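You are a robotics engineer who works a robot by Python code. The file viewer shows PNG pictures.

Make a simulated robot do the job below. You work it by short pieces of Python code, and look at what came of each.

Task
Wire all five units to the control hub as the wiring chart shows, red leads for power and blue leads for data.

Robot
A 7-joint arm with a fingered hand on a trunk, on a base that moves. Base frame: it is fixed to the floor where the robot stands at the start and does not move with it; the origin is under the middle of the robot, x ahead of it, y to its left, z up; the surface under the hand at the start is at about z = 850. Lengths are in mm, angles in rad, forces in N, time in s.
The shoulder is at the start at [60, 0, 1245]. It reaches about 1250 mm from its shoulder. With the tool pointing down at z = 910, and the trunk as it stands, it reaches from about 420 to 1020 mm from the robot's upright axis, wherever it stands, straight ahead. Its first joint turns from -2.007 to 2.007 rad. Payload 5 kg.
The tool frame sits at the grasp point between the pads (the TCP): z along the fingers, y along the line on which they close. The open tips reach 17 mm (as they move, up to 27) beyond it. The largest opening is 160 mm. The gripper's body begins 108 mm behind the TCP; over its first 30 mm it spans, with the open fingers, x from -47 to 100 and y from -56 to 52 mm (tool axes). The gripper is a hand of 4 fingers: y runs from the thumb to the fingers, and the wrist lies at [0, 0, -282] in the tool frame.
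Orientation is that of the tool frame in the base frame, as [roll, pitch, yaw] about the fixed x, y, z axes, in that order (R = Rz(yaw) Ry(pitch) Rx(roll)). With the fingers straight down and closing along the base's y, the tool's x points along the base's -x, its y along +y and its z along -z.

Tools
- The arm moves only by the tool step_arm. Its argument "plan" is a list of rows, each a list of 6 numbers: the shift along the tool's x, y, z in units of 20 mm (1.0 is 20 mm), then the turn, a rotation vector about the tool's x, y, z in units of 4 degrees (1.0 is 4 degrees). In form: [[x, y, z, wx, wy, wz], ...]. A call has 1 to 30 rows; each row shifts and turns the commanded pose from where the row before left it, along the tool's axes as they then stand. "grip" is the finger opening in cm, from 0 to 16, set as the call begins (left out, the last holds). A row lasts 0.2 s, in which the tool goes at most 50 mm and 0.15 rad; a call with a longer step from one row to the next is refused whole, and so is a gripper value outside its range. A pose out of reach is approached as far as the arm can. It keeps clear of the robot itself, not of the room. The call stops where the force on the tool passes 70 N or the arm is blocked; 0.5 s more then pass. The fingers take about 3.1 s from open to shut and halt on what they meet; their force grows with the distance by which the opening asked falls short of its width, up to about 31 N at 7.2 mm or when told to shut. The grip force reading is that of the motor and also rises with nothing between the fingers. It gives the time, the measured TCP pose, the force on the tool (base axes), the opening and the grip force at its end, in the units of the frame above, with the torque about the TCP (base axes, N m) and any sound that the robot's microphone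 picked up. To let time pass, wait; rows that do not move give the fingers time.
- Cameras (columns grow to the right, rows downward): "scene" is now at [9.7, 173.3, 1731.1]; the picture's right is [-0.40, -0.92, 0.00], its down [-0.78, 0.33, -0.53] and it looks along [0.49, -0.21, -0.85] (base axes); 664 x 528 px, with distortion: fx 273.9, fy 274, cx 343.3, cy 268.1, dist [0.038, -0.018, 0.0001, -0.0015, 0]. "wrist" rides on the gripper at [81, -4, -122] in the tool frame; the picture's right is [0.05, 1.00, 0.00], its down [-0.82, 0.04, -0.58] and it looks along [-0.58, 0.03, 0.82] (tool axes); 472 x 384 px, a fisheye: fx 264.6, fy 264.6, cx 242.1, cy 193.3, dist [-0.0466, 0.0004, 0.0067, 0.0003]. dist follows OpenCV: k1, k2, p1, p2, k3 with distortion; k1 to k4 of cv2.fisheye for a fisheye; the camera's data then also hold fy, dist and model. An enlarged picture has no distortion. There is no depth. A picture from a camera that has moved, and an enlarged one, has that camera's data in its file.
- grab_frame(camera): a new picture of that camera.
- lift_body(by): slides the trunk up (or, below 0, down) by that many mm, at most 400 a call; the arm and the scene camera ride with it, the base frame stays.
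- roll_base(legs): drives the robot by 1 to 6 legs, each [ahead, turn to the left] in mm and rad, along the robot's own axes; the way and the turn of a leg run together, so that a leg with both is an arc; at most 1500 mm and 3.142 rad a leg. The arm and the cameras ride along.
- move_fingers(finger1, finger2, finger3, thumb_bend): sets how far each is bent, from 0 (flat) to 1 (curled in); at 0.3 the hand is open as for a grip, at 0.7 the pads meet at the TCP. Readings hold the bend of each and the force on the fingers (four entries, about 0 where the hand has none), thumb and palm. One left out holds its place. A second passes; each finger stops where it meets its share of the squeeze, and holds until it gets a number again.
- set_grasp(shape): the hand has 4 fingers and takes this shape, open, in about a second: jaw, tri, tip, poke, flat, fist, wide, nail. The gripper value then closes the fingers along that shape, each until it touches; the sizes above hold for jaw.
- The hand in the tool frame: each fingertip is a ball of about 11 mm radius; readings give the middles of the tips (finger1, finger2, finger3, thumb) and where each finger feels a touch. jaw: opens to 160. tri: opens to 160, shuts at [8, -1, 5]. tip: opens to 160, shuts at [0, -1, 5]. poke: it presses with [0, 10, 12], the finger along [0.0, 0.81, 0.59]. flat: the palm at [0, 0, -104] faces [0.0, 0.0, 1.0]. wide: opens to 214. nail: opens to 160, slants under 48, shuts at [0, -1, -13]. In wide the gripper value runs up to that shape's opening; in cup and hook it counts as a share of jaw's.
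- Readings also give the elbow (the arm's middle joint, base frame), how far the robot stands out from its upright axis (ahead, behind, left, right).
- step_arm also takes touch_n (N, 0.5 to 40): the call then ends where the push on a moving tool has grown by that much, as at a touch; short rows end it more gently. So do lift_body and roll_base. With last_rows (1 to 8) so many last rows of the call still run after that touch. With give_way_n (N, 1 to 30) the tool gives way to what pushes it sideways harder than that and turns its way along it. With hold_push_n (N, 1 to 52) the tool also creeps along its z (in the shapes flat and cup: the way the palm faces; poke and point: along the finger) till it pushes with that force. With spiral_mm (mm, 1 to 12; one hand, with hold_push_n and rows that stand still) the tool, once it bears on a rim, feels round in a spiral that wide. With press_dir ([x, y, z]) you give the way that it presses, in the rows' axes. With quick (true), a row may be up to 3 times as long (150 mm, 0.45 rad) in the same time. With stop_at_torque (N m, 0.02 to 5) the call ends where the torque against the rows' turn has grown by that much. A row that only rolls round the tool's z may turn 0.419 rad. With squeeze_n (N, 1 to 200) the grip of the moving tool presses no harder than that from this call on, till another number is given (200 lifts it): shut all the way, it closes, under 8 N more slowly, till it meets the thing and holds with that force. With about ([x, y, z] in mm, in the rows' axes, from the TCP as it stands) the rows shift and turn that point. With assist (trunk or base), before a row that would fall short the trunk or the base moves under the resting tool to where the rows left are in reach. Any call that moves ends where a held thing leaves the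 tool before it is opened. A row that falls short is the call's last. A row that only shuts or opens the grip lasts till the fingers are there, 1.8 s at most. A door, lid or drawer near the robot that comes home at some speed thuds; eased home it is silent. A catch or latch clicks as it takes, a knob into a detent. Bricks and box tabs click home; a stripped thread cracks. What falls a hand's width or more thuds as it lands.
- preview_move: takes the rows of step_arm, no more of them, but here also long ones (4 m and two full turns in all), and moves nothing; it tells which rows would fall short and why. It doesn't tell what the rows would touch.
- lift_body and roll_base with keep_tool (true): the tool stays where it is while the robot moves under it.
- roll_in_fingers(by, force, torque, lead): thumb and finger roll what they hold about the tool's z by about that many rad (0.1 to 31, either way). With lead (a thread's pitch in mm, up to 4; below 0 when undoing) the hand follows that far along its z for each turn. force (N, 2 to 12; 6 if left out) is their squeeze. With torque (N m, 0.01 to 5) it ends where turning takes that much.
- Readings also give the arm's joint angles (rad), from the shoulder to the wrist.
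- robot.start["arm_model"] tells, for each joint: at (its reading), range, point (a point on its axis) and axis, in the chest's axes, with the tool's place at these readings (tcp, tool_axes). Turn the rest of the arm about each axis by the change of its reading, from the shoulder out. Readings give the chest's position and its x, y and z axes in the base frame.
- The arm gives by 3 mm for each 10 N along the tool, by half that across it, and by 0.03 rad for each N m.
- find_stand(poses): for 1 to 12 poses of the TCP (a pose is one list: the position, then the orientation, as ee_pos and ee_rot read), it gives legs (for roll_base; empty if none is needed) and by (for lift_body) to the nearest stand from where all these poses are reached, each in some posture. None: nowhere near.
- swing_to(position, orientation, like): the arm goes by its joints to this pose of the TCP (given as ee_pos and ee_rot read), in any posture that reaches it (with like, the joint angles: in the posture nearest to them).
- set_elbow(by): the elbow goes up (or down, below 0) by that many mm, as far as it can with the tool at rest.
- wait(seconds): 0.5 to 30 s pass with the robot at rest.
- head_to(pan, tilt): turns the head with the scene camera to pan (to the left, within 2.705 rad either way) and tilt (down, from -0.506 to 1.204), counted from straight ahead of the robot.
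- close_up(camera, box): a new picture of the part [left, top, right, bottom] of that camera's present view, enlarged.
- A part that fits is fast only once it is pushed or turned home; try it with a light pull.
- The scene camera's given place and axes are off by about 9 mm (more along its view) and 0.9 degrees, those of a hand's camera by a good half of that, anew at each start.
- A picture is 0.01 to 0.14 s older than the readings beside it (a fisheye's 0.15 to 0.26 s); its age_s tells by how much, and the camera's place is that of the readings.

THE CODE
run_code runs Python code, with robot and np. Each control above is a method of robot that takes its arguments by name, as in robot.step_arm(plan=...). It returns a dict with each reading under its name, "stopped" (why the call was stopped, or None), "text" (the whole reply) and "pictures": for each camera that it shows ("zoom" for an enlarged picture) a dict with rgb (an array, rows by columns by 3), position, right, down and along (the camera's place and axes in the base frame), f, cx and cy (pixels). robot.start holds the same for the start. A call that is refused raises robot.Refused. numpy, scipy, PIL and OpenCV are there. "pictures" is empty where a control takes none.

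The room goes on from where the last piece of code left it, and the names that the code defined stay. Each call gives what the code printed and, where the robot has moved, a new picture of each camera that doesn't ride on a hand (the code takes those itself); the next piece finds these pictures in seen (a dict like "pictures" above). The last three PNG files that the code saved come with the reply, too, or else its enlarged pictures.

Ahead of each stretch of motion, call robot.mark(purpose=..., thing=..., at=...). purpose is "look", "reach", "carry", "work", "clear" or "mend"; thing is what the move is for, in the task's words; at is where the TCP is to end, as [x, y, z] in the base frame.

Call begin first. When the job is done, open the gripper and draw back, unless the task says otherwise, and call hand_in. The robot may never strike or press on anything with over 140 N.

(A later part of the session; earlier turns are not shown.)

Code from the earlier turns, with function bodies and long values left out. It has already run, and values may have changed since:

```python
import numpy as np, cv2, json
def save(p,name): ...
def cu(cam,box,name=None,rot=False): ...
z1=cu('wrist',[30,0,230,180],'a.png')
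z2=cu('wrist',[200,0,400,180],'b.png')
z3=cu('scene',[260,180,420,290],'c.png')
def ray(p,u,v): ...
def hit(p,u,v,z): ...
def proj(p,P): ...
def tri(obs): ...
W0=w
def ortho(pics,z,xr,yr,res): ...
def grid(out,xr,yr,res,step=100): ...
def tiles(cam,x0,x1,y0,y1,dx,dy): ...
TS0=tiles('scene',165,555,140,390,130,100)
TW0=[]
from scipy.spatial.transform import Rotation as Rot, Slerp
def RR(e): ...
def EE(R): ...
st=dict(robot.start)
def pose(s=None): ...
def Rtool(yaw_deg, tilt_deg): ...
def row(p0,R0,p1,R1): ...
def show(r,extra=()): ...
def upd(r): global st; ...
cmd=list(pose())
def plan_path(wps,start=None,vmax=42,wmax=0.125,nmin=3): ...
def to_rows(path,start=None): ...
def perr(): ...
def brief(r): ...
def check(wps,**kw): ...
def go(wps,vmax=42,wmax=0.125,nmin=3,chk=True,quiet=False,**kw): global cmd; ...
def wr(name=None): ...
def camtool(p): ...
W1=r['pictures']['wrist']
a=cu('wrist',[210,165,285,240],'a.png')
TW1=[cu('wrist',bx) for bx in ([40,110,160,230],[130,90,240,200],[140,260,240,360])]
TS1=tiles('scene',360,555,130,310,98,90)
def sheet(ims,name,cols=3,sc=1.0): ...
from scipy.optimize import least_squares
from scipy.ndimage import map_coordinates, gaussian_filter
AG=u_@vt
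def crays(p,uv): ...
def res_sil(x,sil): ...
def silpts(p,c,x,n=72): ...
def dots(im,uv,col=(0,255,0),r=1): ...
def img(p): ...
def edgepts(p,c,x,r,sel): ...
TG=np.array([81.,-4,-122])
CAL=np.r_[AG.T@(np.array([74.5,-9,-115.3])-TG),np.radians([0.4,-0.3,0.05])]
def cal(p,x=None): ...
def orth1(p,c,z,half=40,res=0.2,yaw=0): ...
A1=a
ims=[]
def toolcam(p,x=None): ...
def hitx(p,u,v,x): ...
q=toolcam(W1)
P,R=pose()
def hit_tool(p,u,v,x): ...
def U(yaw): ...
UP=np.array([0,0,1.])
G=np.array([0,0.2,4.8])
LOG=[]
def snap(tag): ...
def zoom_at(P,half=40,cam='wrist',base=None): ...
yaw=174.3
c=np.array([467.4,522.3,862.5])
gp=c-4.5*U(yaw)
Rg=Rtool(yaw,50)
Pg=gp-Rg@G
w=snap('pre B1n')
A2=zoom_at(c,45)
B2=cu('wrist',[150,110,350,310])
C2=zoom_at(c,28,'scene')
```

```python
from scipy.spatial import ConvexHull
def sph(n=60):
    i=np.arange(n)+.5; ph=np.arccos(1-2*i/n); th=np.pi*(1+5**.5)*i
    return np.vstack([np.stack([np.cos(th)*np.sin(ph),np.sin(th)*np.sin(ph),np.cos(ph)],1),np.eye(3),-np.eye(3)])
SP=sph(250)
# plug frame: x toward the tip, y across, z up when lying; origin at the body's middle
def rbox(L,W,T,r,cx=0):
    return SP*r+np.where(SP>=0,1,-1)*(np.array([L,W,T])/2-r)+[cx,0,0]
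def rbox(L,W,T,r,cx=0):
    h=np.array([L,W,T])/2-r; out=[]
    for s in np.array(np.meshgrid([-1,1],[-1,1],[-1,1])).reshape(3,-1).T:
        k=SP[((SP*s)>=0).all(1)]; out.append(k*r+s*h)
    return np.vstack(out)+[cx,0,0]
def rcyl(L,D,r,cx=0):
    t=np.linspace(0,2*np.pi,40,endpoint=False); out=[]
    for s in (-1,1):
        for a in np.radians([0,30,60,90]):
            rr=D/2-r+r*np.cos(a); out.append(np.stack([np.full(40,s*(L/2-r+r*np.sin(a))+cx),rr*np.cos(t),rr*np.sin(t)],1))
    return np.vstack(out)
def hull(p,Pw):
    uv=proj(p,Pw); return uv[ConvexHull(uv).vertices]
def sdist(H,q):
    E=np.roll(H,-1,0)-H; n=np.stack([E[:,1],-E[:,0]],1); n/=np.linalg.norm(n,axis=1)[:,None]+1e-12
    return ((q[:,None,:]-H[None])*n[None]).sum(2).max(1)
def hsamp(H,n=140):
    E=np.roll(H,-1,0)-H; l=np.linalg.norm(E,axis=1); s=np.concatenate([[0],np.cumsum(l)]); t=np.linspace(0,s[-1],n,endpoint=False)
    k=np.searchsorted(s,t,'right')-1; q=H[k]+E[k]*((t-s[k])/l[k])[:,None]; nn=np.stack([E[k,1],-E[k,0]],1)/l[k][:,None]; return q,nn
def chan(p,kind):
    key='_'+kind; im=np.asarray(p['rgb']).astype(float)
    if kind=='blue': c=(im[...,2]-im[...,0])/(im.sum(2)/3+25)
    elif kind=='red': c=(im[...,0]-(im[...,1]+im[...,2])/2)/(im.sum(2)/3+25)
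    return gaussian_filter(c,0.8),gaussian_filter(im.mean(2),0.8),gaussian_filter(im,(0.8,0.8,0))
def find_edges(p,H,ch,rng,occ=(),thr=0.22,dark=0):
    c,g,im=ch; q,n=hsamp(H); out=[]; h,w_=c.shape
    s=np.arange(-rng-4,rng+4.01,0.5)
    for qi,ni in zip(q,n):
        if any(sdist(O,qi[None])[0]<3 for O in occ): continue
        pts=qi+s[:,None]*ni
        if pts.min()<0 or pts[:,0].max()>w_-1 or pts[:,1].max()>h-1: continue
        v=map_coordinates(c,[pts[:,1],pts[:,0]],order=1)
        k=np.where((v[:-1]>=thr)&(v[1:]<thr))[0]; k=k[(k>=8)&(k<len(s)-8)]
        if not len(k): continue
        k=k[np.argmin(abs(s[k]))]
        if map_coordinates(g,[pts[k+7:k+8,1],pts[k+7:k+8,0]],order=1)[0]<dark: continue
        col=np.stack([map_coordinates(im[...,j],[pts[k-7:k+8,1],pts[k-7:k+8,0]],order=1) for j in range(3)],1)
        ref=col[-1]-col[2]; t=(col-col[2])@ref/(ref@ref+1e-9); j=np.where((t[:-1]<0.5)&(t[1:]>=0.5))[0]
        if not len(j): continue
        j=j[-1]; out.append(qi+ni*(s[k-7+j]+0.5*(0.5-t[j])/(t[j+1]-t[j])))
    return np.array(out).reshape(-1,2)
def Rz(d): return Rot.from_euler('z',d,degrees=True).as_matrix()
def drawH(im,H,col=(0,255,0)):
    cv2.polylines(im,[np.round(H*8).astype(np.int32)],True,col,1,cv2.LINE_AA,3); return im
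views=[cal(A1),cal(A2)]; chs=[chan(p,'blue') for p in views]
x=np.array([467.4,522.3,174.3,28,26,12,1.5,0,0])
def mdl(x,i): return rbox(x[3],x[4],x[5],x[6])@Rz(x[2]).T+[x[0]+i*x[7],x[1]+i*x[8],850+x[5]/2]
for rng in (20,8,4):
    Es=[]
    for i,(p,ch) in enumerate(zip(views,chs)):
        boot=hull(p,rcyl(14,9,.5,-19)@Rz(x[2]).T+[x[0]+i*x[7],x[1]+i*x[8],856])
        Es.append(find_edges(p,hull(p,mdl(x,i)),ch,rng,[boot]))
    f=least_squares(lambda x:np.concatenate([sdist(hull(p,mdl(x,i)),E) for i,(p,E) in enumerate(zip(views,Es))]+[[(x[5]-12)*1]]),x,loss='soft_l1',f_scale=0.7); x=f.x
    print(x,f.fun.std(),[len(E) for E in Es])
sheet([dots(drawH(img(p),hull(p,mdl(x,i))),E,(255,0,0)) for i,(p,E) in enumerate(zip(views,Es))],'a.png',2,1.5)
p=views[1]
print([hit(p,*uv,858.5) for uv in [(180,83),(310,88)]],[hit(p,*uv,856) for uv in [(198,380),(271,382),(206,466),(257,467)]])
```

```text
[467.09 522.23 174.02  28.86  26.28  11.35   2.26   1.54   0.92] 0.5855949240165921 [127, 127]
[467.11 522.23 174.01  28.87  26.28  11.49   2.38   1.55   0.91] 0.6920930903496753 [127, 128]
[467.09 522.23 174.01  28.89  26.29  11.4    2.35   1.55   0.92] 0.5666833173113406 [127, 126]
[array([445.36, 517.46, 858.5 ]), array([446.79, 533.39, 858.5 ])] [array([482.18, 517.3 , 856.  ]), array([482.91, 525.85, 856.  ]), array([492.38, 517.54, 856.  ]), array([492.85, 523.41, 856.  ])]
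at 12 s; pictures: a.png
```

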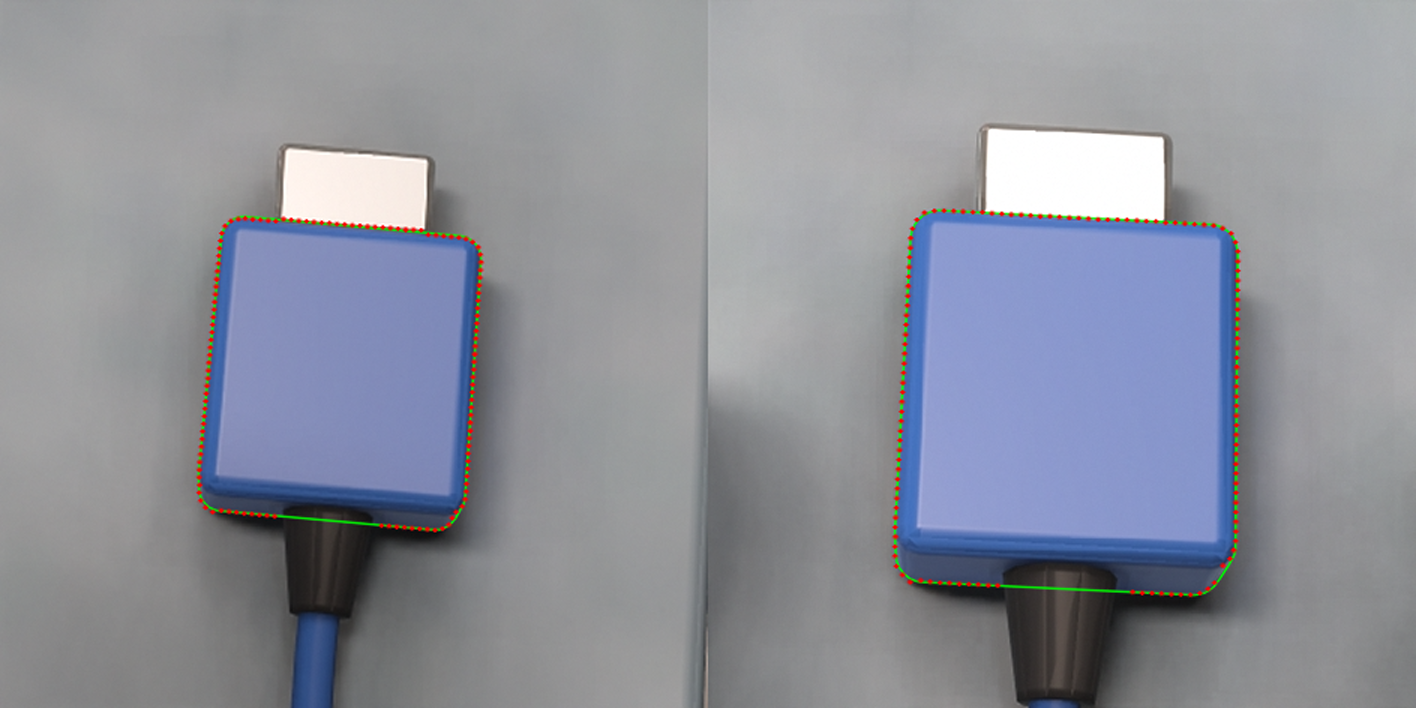

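```python
def lin(d,n,**kw):
    """straight move by d (base frame) in n equal rows"""
    global cmd
    rows=[[float(v) for v in list(cmd[1].T@np.array(d,float)/n/20)+[0,0,0]]]*n
    r=upd(robot.step_arm(plan=rows,**kw))
    if r['stopped'] or 'hold_push_n' in kw: cmd=[pose()[0],cmd[1]]
    else: cmd=[cmd[0]+np.array(d,float),cmd[1]]
    brief(r); return r
r=lin([0,0,-16],8,touch_n=2.0)
w=snap('touch B1n'); print(camtool(w)[0]); print(r['text'])
B3=cu('wrist',[150,110,350,310]); C3=zoom_at(c,28,'scene')
sheet([B3,C3],'a.png',2)
```

```text
t 13.7 stop stopped in row 7: the force on the tool changed by as much as was asked; the commanded pose now lies on the row's line, as far along as the tool got pos [477.0, 522.8, 867.6] F [0.5, -0.1, 2.7] T [-0.11, 0.01, 0.02] q [-0.447, 1.257, 0.393, 1.246, 0.22, 1.332, -0.894]
   bend [0.0, 0.57, 1.0, 0.57] ff [0.0, 0.0, 0.0, 0.1, 2.5, 0.0] tips [-0.2, 37.3, 5.4] [-0.2, -38.7, 5.4] err [0. 0. 0.] [-0.04  0.14  0.06]
   >> touch: [-, -, -, [-7.9, -43.0, 18.5]]
   >> joints allow a turn about the tool's z of: [4.363, -2.793]
   >> stopped in row 7: the force on the tool changed by as much as was asked; the commanded pose now lies on the row's line, as far along as the tool got
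[  82.45   -4.69 -121.55]
time_s: 13.7
ee_pos: [477.0, 522.8, 867.6]
ee_rot: [-3.14, -0.875, 3.042]
force: [0.5, -0.1, 2.7]
ft_torque: [-0.11, 0.01, 0.02]
opening: 154.3
grasp_force: 0.9
shape: fingers
bend: [0.0, 0.57, 1.0, 0.57]
finger forces: [0.0, 0.0, 0.0, 0.1, 2.5, 0.0]
fingertips: [[30.6, 126.3, -17.2], [-0.2, 37.3, 5.4], [-29.9, -24.8, -52.7], [-0.2, -38.7, 5.4]]
touch: [-, -, -, [-7.9, -43.0, 18.5]]
joint angles: [-0.447, 1.257, 0.393, 1.246, 0.22, 1.332, -0.894]
elbow: [489.1, 227.3, 1362.4]
joints allow a turn about the tool's z of: [4.363, -2.793]
trunk travel left (down, up): [-600.0, 390.0]
robot x, y, heading: [3.1, 0.3, -0.002]
stands out: [756.0, 310.0, 665.0, 350.0]
chest position: [0.6, 0.6, 1246.1]
chest axes: [[1.0, 0.0, -0.0001], [0.0, 1.0, -0.0002], [0.0001, 0.0002, 1.0]]
head pan, tilt: [-0.407, 1.011]
stopped in row 7: the force on the tool changed by as much as was asked; the commanded pose now lies on the row's line, as far along as the tool got
at 14 s; pictures: scene, a.png
```

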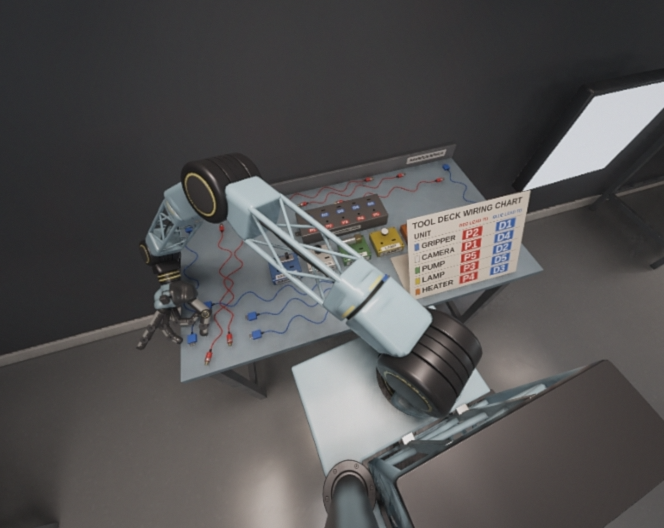

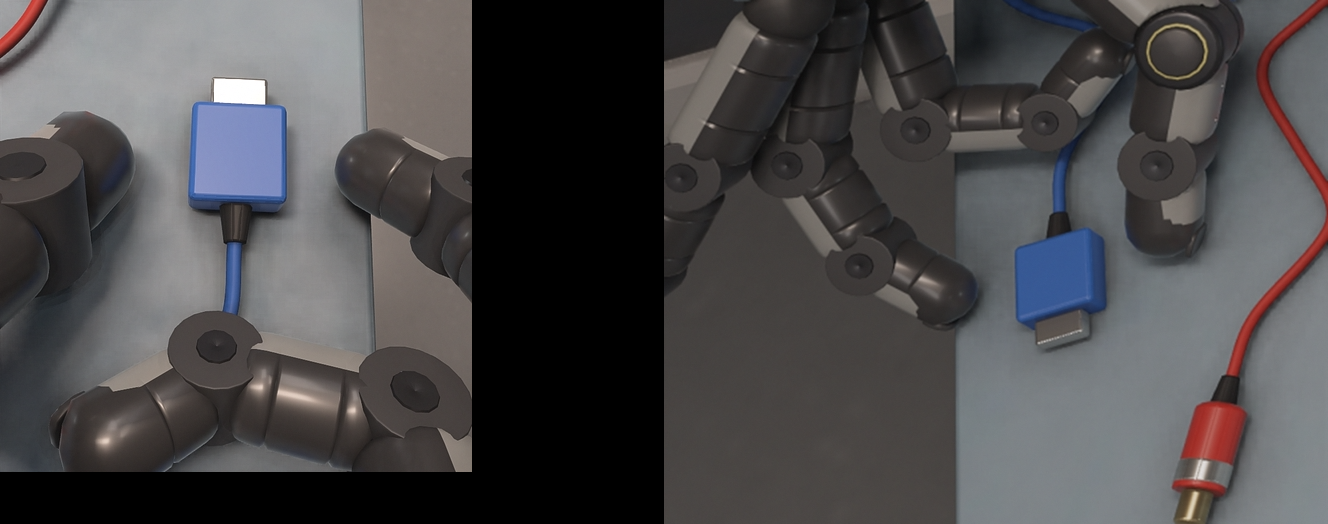

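```python
r=upd(robot.move_fingers(finger2=0.75,thumb_bend=0.75)); brief(r)
w=snap('closing'); 
B3=cu('wrist',[170,120,330,280]); C3=zoom_at(c,22,'scene')
sheet([B3,C3],'a.png',2)
```

```text
t 14.8 stop None pos [477.6, 522.0, 868.9] F [0.56, -0.94, 4.16] T [-0.12, 0.03, 0.03] q [-0.447, 1.255, 0.393, 1.246, 0.22, 1.333, -0.892]
   bend [0.0, 0.68, 1.0, 0.65] ff [0.0, 6.8, 0.1, 0.1, 10.7, 0.0] tips [0.1, 16.3, 3.6] [-0.2, -28.7, 5.6] err [ 0.6 -0.8  1.3] [-0.12  0.15  0.04]
   >> touch: [-, [-1.8, 9.0, 6.1], -, [-4.2, -22.1, 12.0]]
at 15 s; pictures: scene, a.png
```

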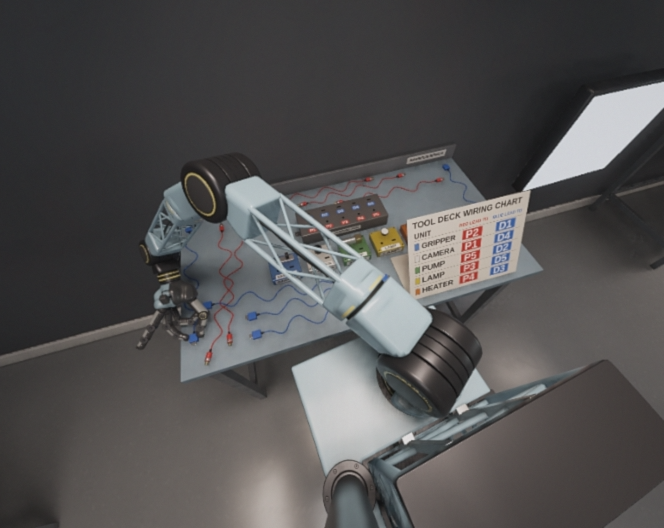

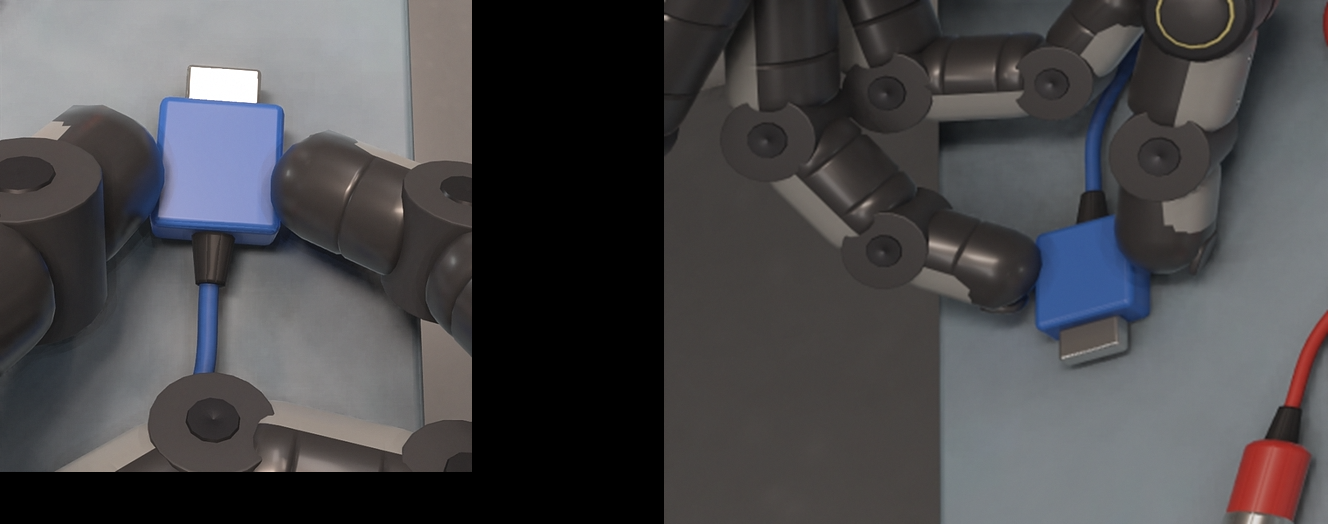

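```python
robot.mark(purpose='carry',thing='blue lead plug to the gripper unit data socket',at=[565,135,930])
r=lin([0,0,40],5)
w=snap('lifted'); 
B4=cu('wrist',[170,120,330,280]); C4=zoom_at(pose()[0],22,'scene')
A4=cu('wrist',[195,128,285,218])
sheet([A4,B4,C4],'a.png',3)
```

```text
t 16.2 stop None pos [475.0, 522.0, 907.9] F [-0.1, -0.3, -0.7] T [0.01, 0.0, 0.0] q [-0.435, 1.194, 0.408, 1.288, 0.227, 1.346, -0.876]
   bend [0.0, 0.68, 1.0, 0.65] ff [0.1, 6.0, 0.0, 0.0, 6.5, 0.0] tips [0.1, 16.3, 3.6] [-0.2, -28.7, 5.6] err [-2.  -0.8  0.3] [0.14 0.06 0.01]
   >> touch: [-, [-2.3, 7.6, 7.2], -, [-2.2, -17.4, 7.4]]
   >> joints allow a turn about the tool's z of: [4.363, -2.793]
at 16 s; pictures: scene, a.png
```

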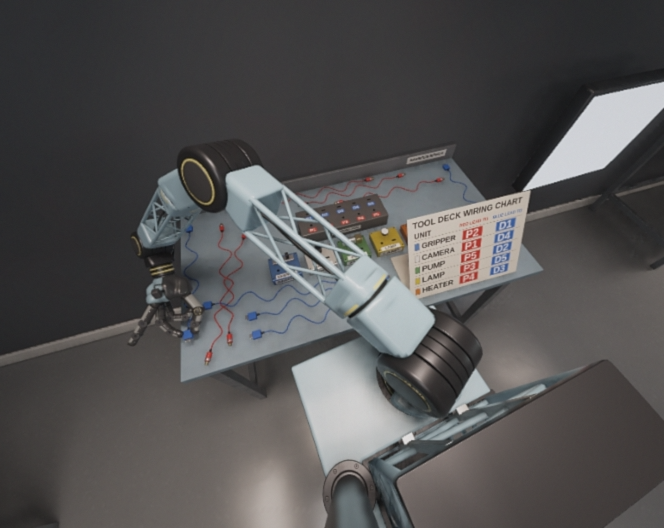

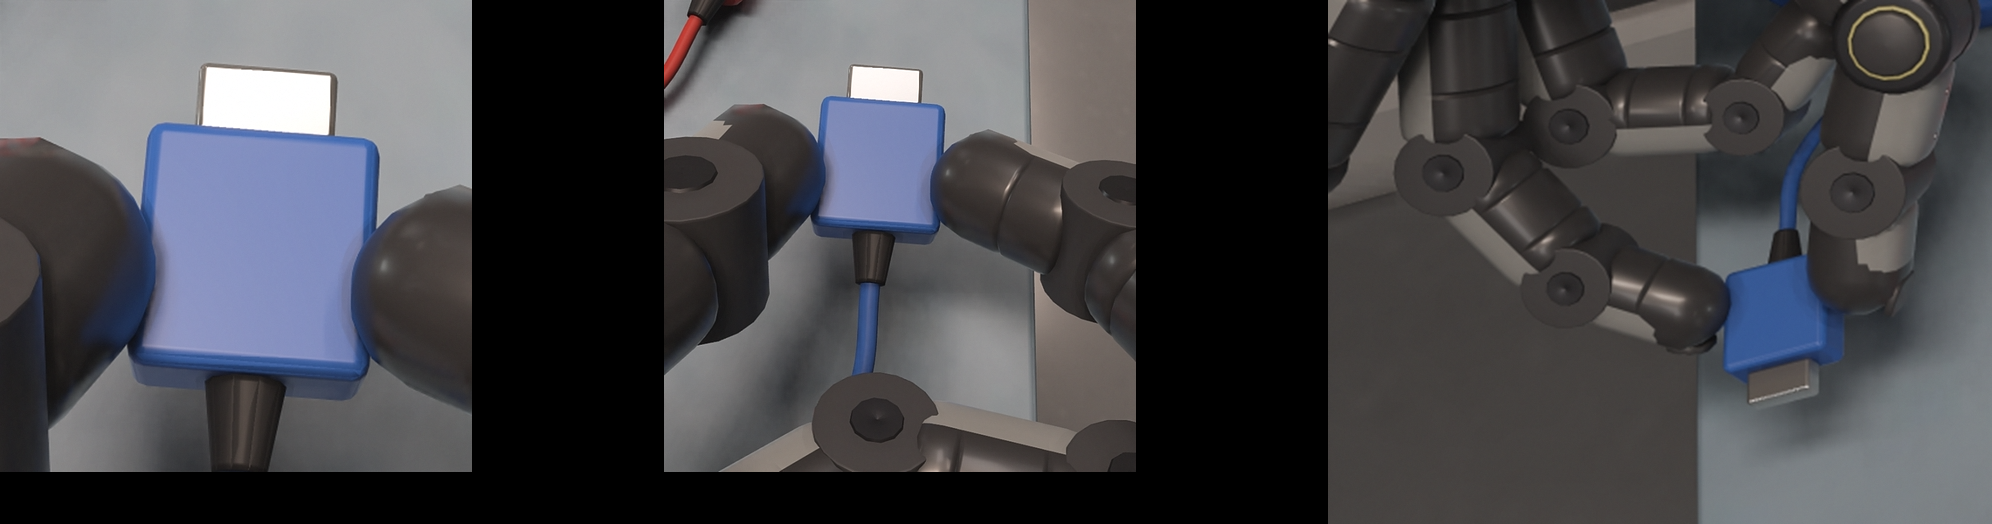

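```python
def cone(x0,x1,d0,d1):
    t=np.linspace(0,2*np.pi,32,endpoint=False)
    return np.vstack([np.stack([np.full(32,x),d/2*np.cos(t),d/2*np.sin(t)],1) for x,d in ((x0,d0),(x1,d1))])
DB=dict(L=28.9,W=26.3,T=12.,r=2.2,tl=8.8,tw=16.,tt=6.,bl=10.,b0=8.8,b1=6.)
DR=dict(L=29.,W=18.,r=1.5,tl=11.,tw=10.,bl=10.,b0=8.8,b1=6.)
def parts(kind,D=None):
    if kind=='blue':
        D=D or DB
        return [rbox(D['L'],D['W'],D['T'],D['r']),rbox(D['tl']+2,D['tw'],D['tt'],0.7,D['L']/2+D['tl']/2-1),cone(-D['L']/2,-D['L']/2-D['bl'],D['b0'],D['b1'])]
    D=D or DR
    return [rcyl(D['L'],D['W'],D['r']),rcyl(D['tl']+2,D['tw'],1.2,D['L']/2+D['tl']/2-1),cone(-D['L']/2,-D['L']/2-D['bl'],D['b0'],D['b1'])]
def gen_edges(p,H,ch,rng,occ=(),n=50,minm=3.0,outer=False):
    im=ch[2]; q,nn=hsamp(H,n); out=[]; h,w_=im.shape[:2]; s=np.arange(-rng-1,rng+1.01,0.5)
    for qi,ni in zip(q,nn):
        if any(sdist(O,qi[None])[0]<4 for O in occ): continue
        pts=qi+s[:,None]*ni
        if pts.min()<0 or pts[:,0].max()>w_-1 or pts[:,1].max()>h-1: continue
        col=np.stack([map_coordinates(im[...,j],[pts[:,1],pts[:,0]],order=1) for j in range(3)],1)
        g=np.linalg.norm(np.gradient(col,axis=0),axis=1)
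        pk=[k for k in range(1,len(s)-1) if g[k]>=g[k-1] and g[k]>g[k+1] and g[k]>max(minm,0.25*g.max())]
        if not pk: continue
        k=pk[-1] if outer else pk[int(np.argmax(g[pk]))]
        d=(g[k-1]-g[k+1])/(2*(g[k-1]-2*g[k]+g[k+1])); out.append(qi+ni*(s[k]+0.5*d))
    return np.array(out).reshape(-1,2)
def all_edges(p,ch,kind,Pw,rng,occ=()):
    H=[hull(p,P_) for P_ in Pw]; occ=list(occ)
    return [find_edges(p,H[0],ch,rng,occ+[H[2]]+([H[1]] if kind=='red' else []),thr=0.22 if kind=='blue' else 0.3),gen_edges(p,H[1],ch,min(rng,10),occ+[H[0]],outer=True),gen_edges(p,H[2],ch,min(rng,10),occ+[H[0]])]
def overlay(p,Pw,Es=None,extra=()):
    im=img(p)
    for P_ in Pw: drawH(im,hull(p,P_))
    for H in extra: drawH(im,H,(255,255,0))
    if Es is not None:
        for E in Es: dots(im,E,(255,0,255))
    return im
p=cal(A2); ch=chan(p,'blue'); keys=['tl','tw','bl','b0','b1']; y=np.array([DB[k] for k in keys])
def mdl2(y): return [P_@Rz(174.01).T+[468.64,523.15,856] for P_ in parts('blue',dict(DB,**dict(zip(keys,y))))]
for rng in (10,5,3):
    Es=all_edges(p,ch,'blue',mdl2(y),rng)
    f=least_squares(lambda y:np.concatenate([sdist(hull(p,P_),E) for P_,E in list(zip(mdl2(y),Es))[1:]]),y,loss='soft_l1',f_scale=0.7); y=f.x; print(y,f.fun.std())
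DB.update(dict(zip(keys,y))); o1=overlay(p,mdl2(y),Es)
def tipocc(q,tips=None):
    tips=np.array(st['fingertips']) if tips is None else tips
    return [hull(q,SP*11.8+tips[1]),hull(q,SP*13.5+tips[3])]
def RP(a):  # plug axes in the tool frame for a grasp tilted by a
    a=np.radians(a); x=np.array([np.cos(a),0,np.sin(a)]); z=np.array([np.sin(a),0,-np.cos(a)]); return np.stack([x,np.cross(z,x),z],1)
def fit_hand(z,kind,c0,R0,rngs=(25,10,4,3),w_rot=0.15):
    q=toolcam(z); ch=chan(z,kind); PP=parts(kind); occ=tipocc(q); x=np.zeros(6)
    def M(x):
        R=R0@Rot.from_rotvec(np.radians(x[3:])).as_matrix(); return [P_@R.T+c0+x[:3] for P_ in PP],c0+x[:3],R
    for i,rng in enumerate(rngs):
        Es=all_edges(q,ch,kind,M(x)[0],rng,occ)
        if i==0: Es[1]=Es[1][:0]; Es[2]=Es[2][:0]
        f=least_squares(lambda x:np.concatenate([sdist(hull(q,P_),E) for P_,E in zip(M(x)[0],Es) if len(E)]+[x[:3]*0.05,x[3:]*(w_rot if i else 1.0)]),x,loss='soft_l1',f_scale=0.7); x=f.x
    Pw,c,R=M(x); D=DB if kind=='blue' else DR; tip=c+R[:,0]*(D['L']/2+D['tl'])
    print('in hand: c',c,'tip',tip,'pitch a %.1f'%np.degrees(np.arctan2(R[2,0],R[0,0])),'side %.1f'%np.degrees(np.arcsin(R[1,0])),'roll %.1f'%np.degrees(np.arcsin(R[1,2])),'rms %.2f'%f.fun.std(),[len(E) for E in Es])
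    return dict(c=c,R=R,tip=tip,kind=kind,im=overlay(q,Pw,Es,occ))
R0=RP(50); c0=np.array([-2.2,-5,7.3])+R0@[5,0,-6]
Hd=fit_hand(A4,'blue',c0,R0)
sheet([o1,Hd['im']],'a.png',2,1.5)
```

```text
[ 8.37 15.1  10.94  9.49  5.82] 2.0615377512021884
[ 8.36 15.23 10.62  9.66  5.71] 1.9158593226209197
[ 8.35 15.1  14.56  9.53  4.33] 1.5563791343185114
in hand: c [-5.02 -4.82 15.85] tip [10.66 -3.87 32.38] pitch a 46.5 side 2.4 roll -0.8 rms 1.00 [79, 28, 19]
at 16 s; pictures: a.png
```

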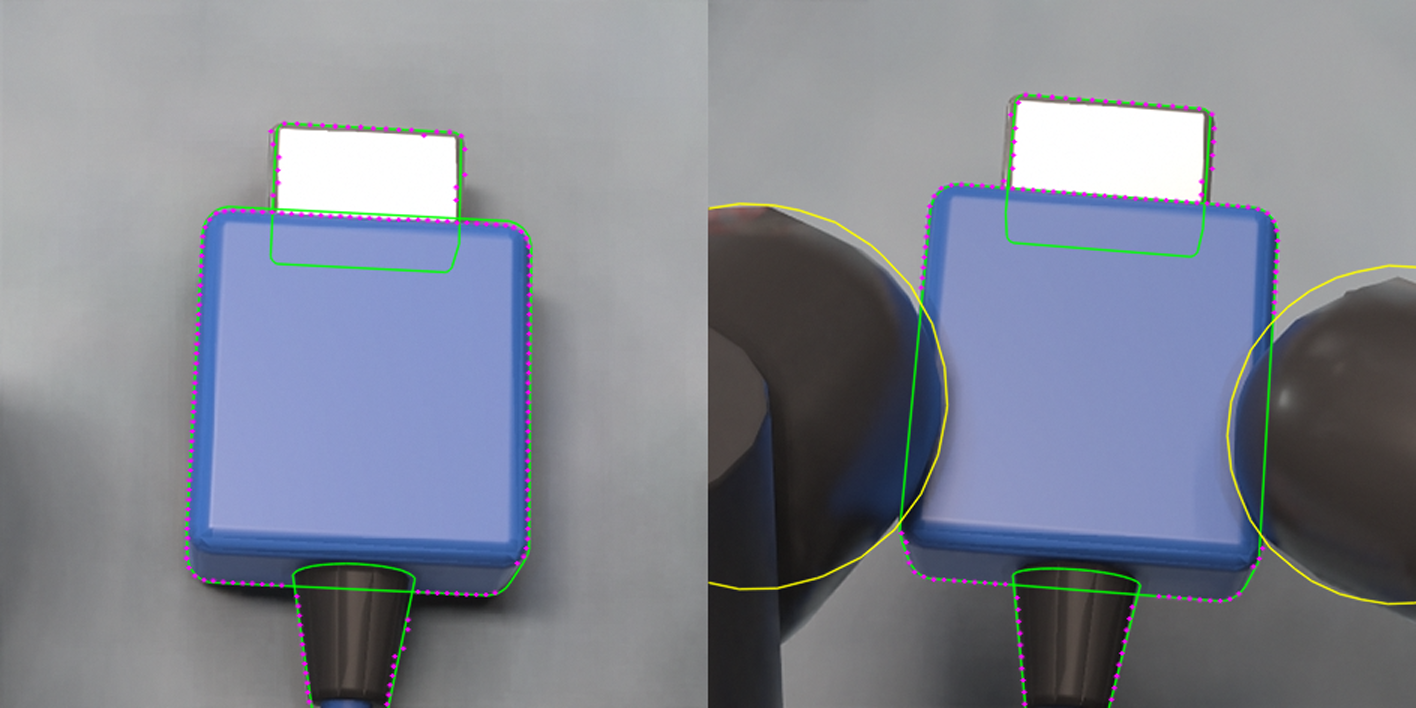

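```python
DB.update(L=28.6,W=26.0,T=12.,tl=8.3,tw=15.8,bl=10,b0=8.6,b1=5.9)
W0c=cal(W0)
# first guesses from the top view made with the given wrist pose on z=858
def from_ortho(u,v,z):
    P=np.array([1080-v,600-u,858.]); uv=proj(W0,P)[0]; return hit(W0c,*uv,z)
pix=dict(D1=(580,272),D2=(656,281),D3=(733,289),D4=(809,297),D5=(885,305),P1=(573,344),P2=(649,352),P3=(725,360),P4=(801,369),P5=(877,377),
  Gp=(382,499),Gd=(436,504),Cp=(527,515),Cd=(581,520),Up=(673,531),Ud=(728,537),Lp=(820,547),Ld=(874,552),Hp=(967,563),Hd=(1022,569))
SK={k:from_ortho(*uv,915 if k[1].isdigit() else 895) for k,uv in pix.items()}
isrect=lambda k:k[0]=='D' or k[1]=='d'
def sock_pts(k,c,yaw=-6.,dim=None):
    if isrect(k):
        w_,h=dim if dim is not None else (17.,7.); q=np.array([[h/2,w_/2,0],[h/2,-w_/2,0],[-h/2,-w_/2,0],[-h/2,w_/2,0]])
    else:
        d=dim[0] if dim is not None else 11.; t=np.linspace(0,2*np.pi,48,endpoint=False); q=np.stack([np.cos(t),np.sin(t),0*t],1)*d/2
    return q@Rz(yaw).T+c
def dark_edges(p,H,rng,occ=()):
    g=gaussian_filter(np.asarray(p['rgb']).astype(float).mean(2),0.6); q,nn=hsamp(H,60); out=[]; s=np.arange(-rng,rng+.01,0.25); h,w_=g.shape
    for qi,ni in zip(q,nn):
        if any(sdist(O,qi[None])[0]<3 for O in occ): continue
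        pts=qi+s[:,None]*ni
        if pts.min()<0 or pts[:,0].max()>w_-1 or pts[:,1].max()>h-1: continue
        d=np.gradient(map_coordinates(g,[pts[:,1],pts[:,0]],order=1)); k=int(np.argmax(d))
        if 0<k<len(s)-1 and d[k]>0.8: out.append(pts[k])
    return np.array(out).reshape(-1,2)
def fit_sock(p,k,c,yaw=-6.,occ=(),rngs=(4,2,1),free=True,dim=None):
    c=np.array(c,float); d0=np.array(dim if dim is not None else ((17.,7.) if isrect(k) else (11.,11.))); x=np.r_[c[:2],yaw,d0]; x0_=x.copy()
    sc=p['f']/((c-p['position'])@p['along'])
    M=lambda x:hull(p,sock_pts(k,np.r_[x[:2],c[2]],x[2],x[3:]))
    for rng in rngs:
        E=dark_edges(p,M(x),max(2.,rng*sc*0.8),occ)
        if len(E)<12: return None
        f=least_squares(lambda x:np.r_[sdist(M(x),E),(x[2]-yaw)*0.05,(x[3:]-d0)*(0.3 if free else 30)],x,loss='soft_l1',f_scale=0.4); x=f.x
    cen=np.r_[x[:2],c[2]]
    return dict(c=cen,uv=proj(p,cen)[0],yaw=x[2],dim=x[3:],rms=np.median(abs(f.fun)),n=len(E),H=M(x),E=E,sc=sc)
def best_tile(T,P,m=14):
    best=None
    for p in T:
        u,v=proj(cal(p) if p['rgb'].shape[1]==472 else p,P)[0]; h,w_=p['rgb'].shape[:2]
        if m<u<w_-m and m<v<h-m and (best is None or p['f']>best['f']): best=p
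    return best
OBS=[]; ims=[]
for k in SK:
    p=best_tile(TW0+[z1,z2],SK[k]); r=fit_sock(cal(p),k,SK[k])
    print(k,r['c'],round(r['yaw'],1),r['dim'],round(r['rms'],2),r['n'],round(r['sc'],2)); SK[k]=r['c']; OBS.append(('W0',k,p,r['uv']))
    u,v=r['uv']; im=drawH(img(p),r['H']); ims.append(cv2.resize(cv2.getRectSubPix(im,(70,70),(float(u),float(v))),None,fx=3,fy=3))
sheet(ims,'a.png',5)
```

```text
D1 [775.93   5.09 915.  ] -6.0 [16.96  7.01] 0.13 60 2.67
D2 [768.88 -60.19 915.  ] -6.2 [17.04  7.08] 0.15 60 2.71
D3 [ 761.94 -125.63  915.  ] -5.9 [17.    7.03] 0.1 47 2.59
D4 [ 754.75 -191.49  915.  ] -6.5 [17.12  6.93] 0.09 60 2.1
D5 [ 747.69 -257.37  915.  ] -6.1 [17.22  7.02] 0.13 60 2.13
P1 [714.71  11.94 915.  ] -6.9 [10.69 11.  ] 0.16 60 2.73
P2 [707.62 -53.28 915.  ] -4.0 [10.74 11.  ] 0.16 60 2.77
P3 [ 700.49 -118.71  915.  ] -7.0 [10.8 11. ] 0.12 60 2.81
P4 [ 693.25 -184.54  915.  ] -4.3 [10.7 11. ] 0.04 60 2.29
P5 [ 686.09 -250.43  915.  ] -6.8 [10.78 11.  ] 0.04 60 2.32
Gp [583.37 187.61 895.  ] -4.5 [10.46 11.  ] 0.06 60 1.94
Gd [577.97 138.99 895.  ] -6.8 [16.68  6.98] 0.07 60 1.96
Cp [568.53  56.27 895.  ] -5.0 [10.92 11.  ] 0.05 60 2.0
Cd [563.19   7.34 895.  ] -6.4 [17.09  7.15] 0.22 60 2.53
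Up [553.71 -75.93 895.  ] -2.0 [10.76 11.  ] 0.09 60 2.58
Ud [ 548.2  -125.34  895.  ] -6.5 [17.05  7.12] 0.13 60 2.62
Lp [ 538.67 -209.17  895.  ] -5.8 [10.77 11.  ] 0.02 60 2.04
Ld [ 533.12 -258.79  895.  ] -6.6 [17.11  7.1 ] 0.17 60 2.07
Hp [ 523.31 -343.44  895.  ] -4.5 [10.2 11. ] 0.03 60 0.9
Hd [ 517.79 -393.38  895.  ] -6.6 [16.81  6.65] 0.02 60 0.91
at 16 s; pictures: a.png
```

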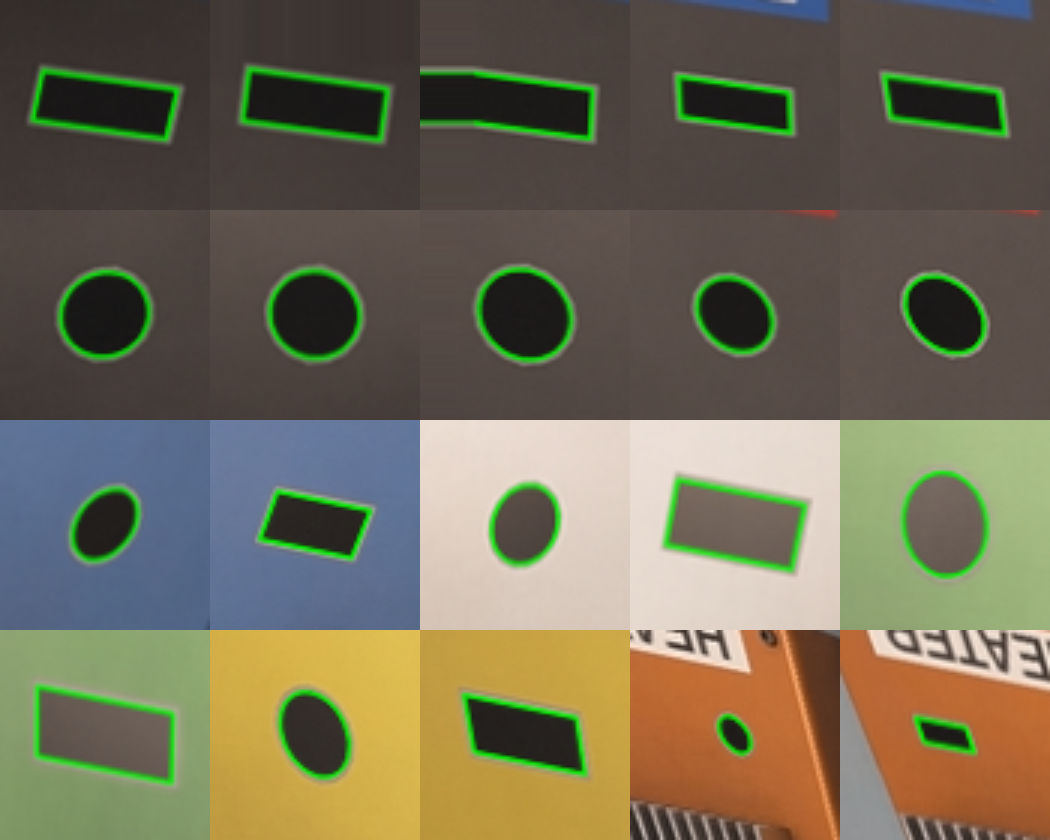

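```python
hand=dict(P1=(211,220),P2=(278,204),P5=(472,156),Gp=(74,408),Cp=(223,369),Lp=(505,295))
f=least_squares(lambda x:np.r_[np.concatenate([proj(cal(z3,x),SK[k])[0]-uv for k,uv in hand.items()]),x[:3]/9,x[3:]/0.016],np.zeros(6)); CS=f.x; print(CS[:3],np.degrees(CS[3:]),f.fun)
SOBS=[]
for k in SK:
    if k[0]=='H': continue
    r=fit_sock(cal(z3,CS),k,SK[k])
    if r: SOBS.append(('S0',k,z3,r['uv'])); print(k,r['c']-SK[k],r['dim'],round(r['rms'],2))
def fit_lying(p,kind,c0,yaw0,rngs=(6,3,1.5),occ=(),z=None,free_z=False):
    """p: calibrated picture; rngs in mm"""
    ch=chan(p,kind); PP=parts(kind); z=(850+(DB['T'] if kind=='blue' else DR['W'])/2) if z is None else z
    x=np.array([c0[0],c0[1],yaw0,0.]); sc=p['f']/((np.r_[c0[:2],z]-p['position'])@p['along'])
    M=lambda x:[P_@Rz(x[2]).T+[x[0],x[1],z+x[3]] for P_ in PP]
    for rng in rngs:
        Pw=M(x); H=[hull(p,P_) for P_ in Pw]
        E=find_edges(p,H[0],ch,max(3,rng*sc),list(occ)+[H[2]]+([H[1]] if kind=='red' else []),thr=0.22 if kind=='blue' else 0.3)
        if len(E)<10: return None
        f=least_squares(lambda x:np.r_[sdist(hull(p,M(x)[0]),E),x[3]*(0.05 if free_z else 100)],x,loss='soft_l1',f_scale=0.7); x=f.x
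    c=np.array([x[0],x[1],z+x[3]])
    return dict(c=c,yaw=x[2],uv=proj(p,c)[0],rms=np.median(abs(f.fun)),n=len(E),im=overlay(p,M(x),[E]))
POBS=[]; ims=[]
for nm,c0,y0,pics in [('B4l',(391,326),85,[('W0',TW0[4]),('W1',TW1[0]),('S0',None)]),('B3l',(460,325),85,[('W0',TW0[4]),('S0',None)]),('B1n',(467,522),174,[('W0',TW0[4]),('W1',A1),('W2',A2),('S0',None)]),('B2l',(561,456),85,[('W0',TW0[9]),('S0',None)]),('B5f',(848,-722),-6,[('W0',TW0[10]),('S1',None)]),('B3r',(414,-165),-96,[('S0',None)]),('B4r',(346,-165),-96,[('S0',None)]),('B2r',(464,-22),-96,[('S0',None)]),('B1f',(936,472),-6,[('S0',None)])]:
    for v,p in pics:
        if p is None: p=best_tile(TS0 if v=='S0' else TS1,np.r_[c0,856],25)
        q=cal(p,CS if v[0]=='S' else CAL); r=fit_lying(q,'blue',c0,y0,rngs=(12,6,3,1.5))
        if r is None: print(nm,v,'none'); continue
        print(nm,v,r['c'],round(r['yaw'],1),round(r['rms'],2),r['n']); POBS.append((v,nm,p,r['uv']))
        ims.append(cv2.resize(cv2.getRectSubPix(r['im'],(120,120),tuple(map(float,r['uv']))),None,fx=2,fy=2))
sheet(ims,'a.png',6)
```

```text
[ -5.99 -10.25  -0.33] [-0.45  0.01  0.72] [-1.14  1.12 -0.76  0.61  1.48  0.59  0.37 -0.74 -0.23 -0.67  0.25 -0.87 -0.67 -1.14 -0.04 -0.49  0.01  0.79]
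D1 [ 0.04 -1.62  0.  ] [15.87  5.93] 0.18
D2 [-0.11 -1.1   0.  ] [15.92  5.8 ] 0.03
D3 [-0.25 -0.64  0.  ] [15.75  5.78] 0.04
D4 [-0.2   0.25  0.  ] [15.87  5.79] 0.05
D5 [-0.21  1.12  0.  ] [15.87  5.76] 0.18
P1 [ 0.32 -1.54  0.  ] [ 9.42 11.  ] 0.04
P2 [ 0.35 -1.21  0.  ] [ 9.24 11.  ] 0.01
P3 [ 0.39 -0.66  0.  ] [ 9.15 11.  ] 0.04
P4 [0.54 0.25 0.  ] [ 9.26 11.  ] 0.03
P5 [0.49 1.06 0.  ] [ 9.09 11.  ] 0.05
Gp [-1.04  0.55  0.  ] [ 9.59 11.  ] 0.03
Gd [-0.94  0.21  0.  ] [16.14  6.17] 0.21
Cp [-0.81 -0.12  0.  ] [10.06 11.  ] 0.02
Cd [-0.77 -0.22  0.  ] [16.58  6.62] 0.22
Up [-0.58 -0.08  0.  ] [ 9.46 11.  ] 0.02
Ud [-0.47  0.27  0.  ] [15.87  5.99] 0.23
Lp [-0.17  0.68  0.  ] [ 9.63 11.  ] 0.03
Ld [-0.01  1.28  0.  ] [16.27  6.36] 0.05
B4l W0 [394.03 327.19 856.  ] 83.4 0.47 121
B4l W1 [393.96 324.13 856.  ] 85.7 1.52 107
B4l S0 [400.02 323.18 856.  ] 83.8 0.44 125
B3l W0 [463.42 324.65 856.  ] 83.3 0.46 120
B3l S0 [468.81 320.75 856.  ] 83.6 0.47 124
B1n W0 [467.33 517.78 856.  ] 174.1 0.59 123
B1n W1 [467.2  522.18 856.  ] 174.1 0.79 127
B1n W2 [468.78 523.07 856.  ] 173.9 0.48 128
B1n S0 [472.09 515.62 856.  ] 173.8 0.38 85
B2l W0 [565.6  455.34 856.  ] 78.8 0.36 124
B2l S0 [570.41 451.86 856.  ] 78.7 0.46 124
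B5f W0 [ 838.11 -736.42  856.  ] -4.5 1.38 118
B5f S1 [ 836.91 -721.84  856.  ] -5.0 0.43 120
B3r S0 [ 415.63 -158.14  856.  ] -96.6 0.39 123
B4r S0 [ 349.24 -156.27  856.  ] -96.1 0.32 124
B2r S0 [468.28 -18.93 856.  ] -102.4 0.45 123
B1f S0 [948.09 462.49 856.  ] -6.2 0.2 122
at 16 s; pictures: a.png
```

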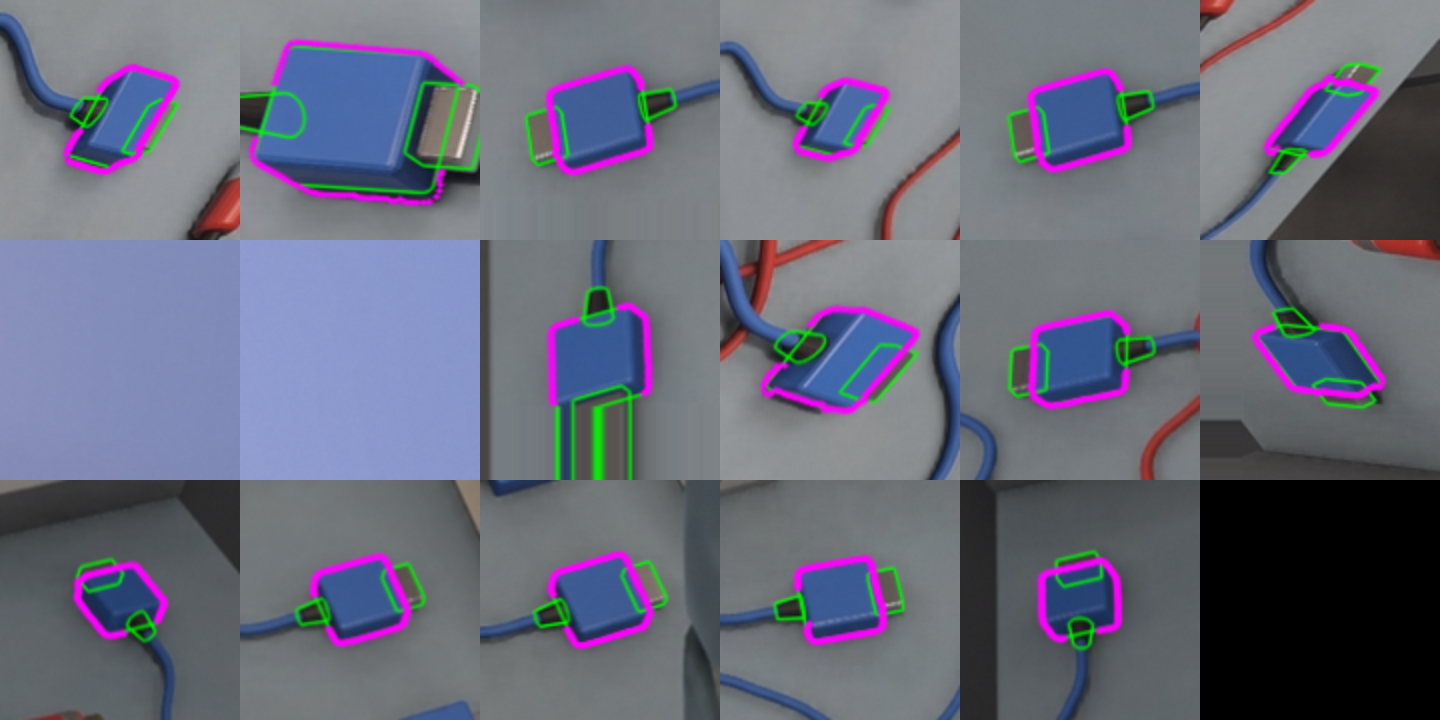

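```python
vs=[(cal(A1),(467.2,522.2,174)),(cal(A2),(468.7,523.1,174)),(cal(TW1[0]),(394,324,84))]
chs=[chan(p,'blue') for p,_ in vs]
x=np.r_[28.6,26,13.5,2.2,np.concatenate([v for _,v in vs])]
def mdl(x,i): 
    a=x[4+3*i:7+3*i]; return [P_@Rz(a[2]).T+[a[0],a[1],850+x[2]/2] for P_ in parts('blue',dict(DB,L=x[0],W=x[1],T=x[2],r=x[3]))]
for rng in (10,5,3):
    Es=[find_edges(p,hull(p,mdl(x,i)[0]),ch,rng,[hull(p,mdl(x,i)[2])]+([hull(p,mdl(x,i)[1])] if i==2 else []),thr=0.35) for i,((p,_),ch) in enumerate(zip(vs,chs))]
    f=least_squares(lambda x:np.concatenate([sdist(hull(p,mdl(x,i)[0]),E) for i,((p,_),E) in enumerate(zip(vs,Es))]),x,loss='soft_l1',f_scale=0.5); x=f.x
    print(x,np.median(abs(f.fun)))
im=overlay(vs[2][0],mdl(x,2),[Es[2]])
sheet([cv2.resize(im[110:240,110:280],None,fx=5,fy=5,interpolation=cv2.INTER_CUBIC),cv2.resize(img(TW1[0])[110:240,110:280],None,fx=5,fy=5,interpolation=cv2.INTER_CUBIC)],'a.png',2)
```

```text
[ 27.46  25.87  13.51   1.98 466.97 522.15 174.15 469.01 522.96 174.02 394.17 324.76  84.52] 0.38618072881008975
[ 27.49  25.86  13.66   2.06 467.   522.15 174.2  469.05 522.95 174.02 394.22 324.86  84.62] 0.41513970972271824
[ 28.03  25.98  13.     2.13 467.18 522.15 174.19 468.98 523.   173.94 393.99 324.5   84.48] 0.27266656855395277
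at 16 s; pictures: a.png
```

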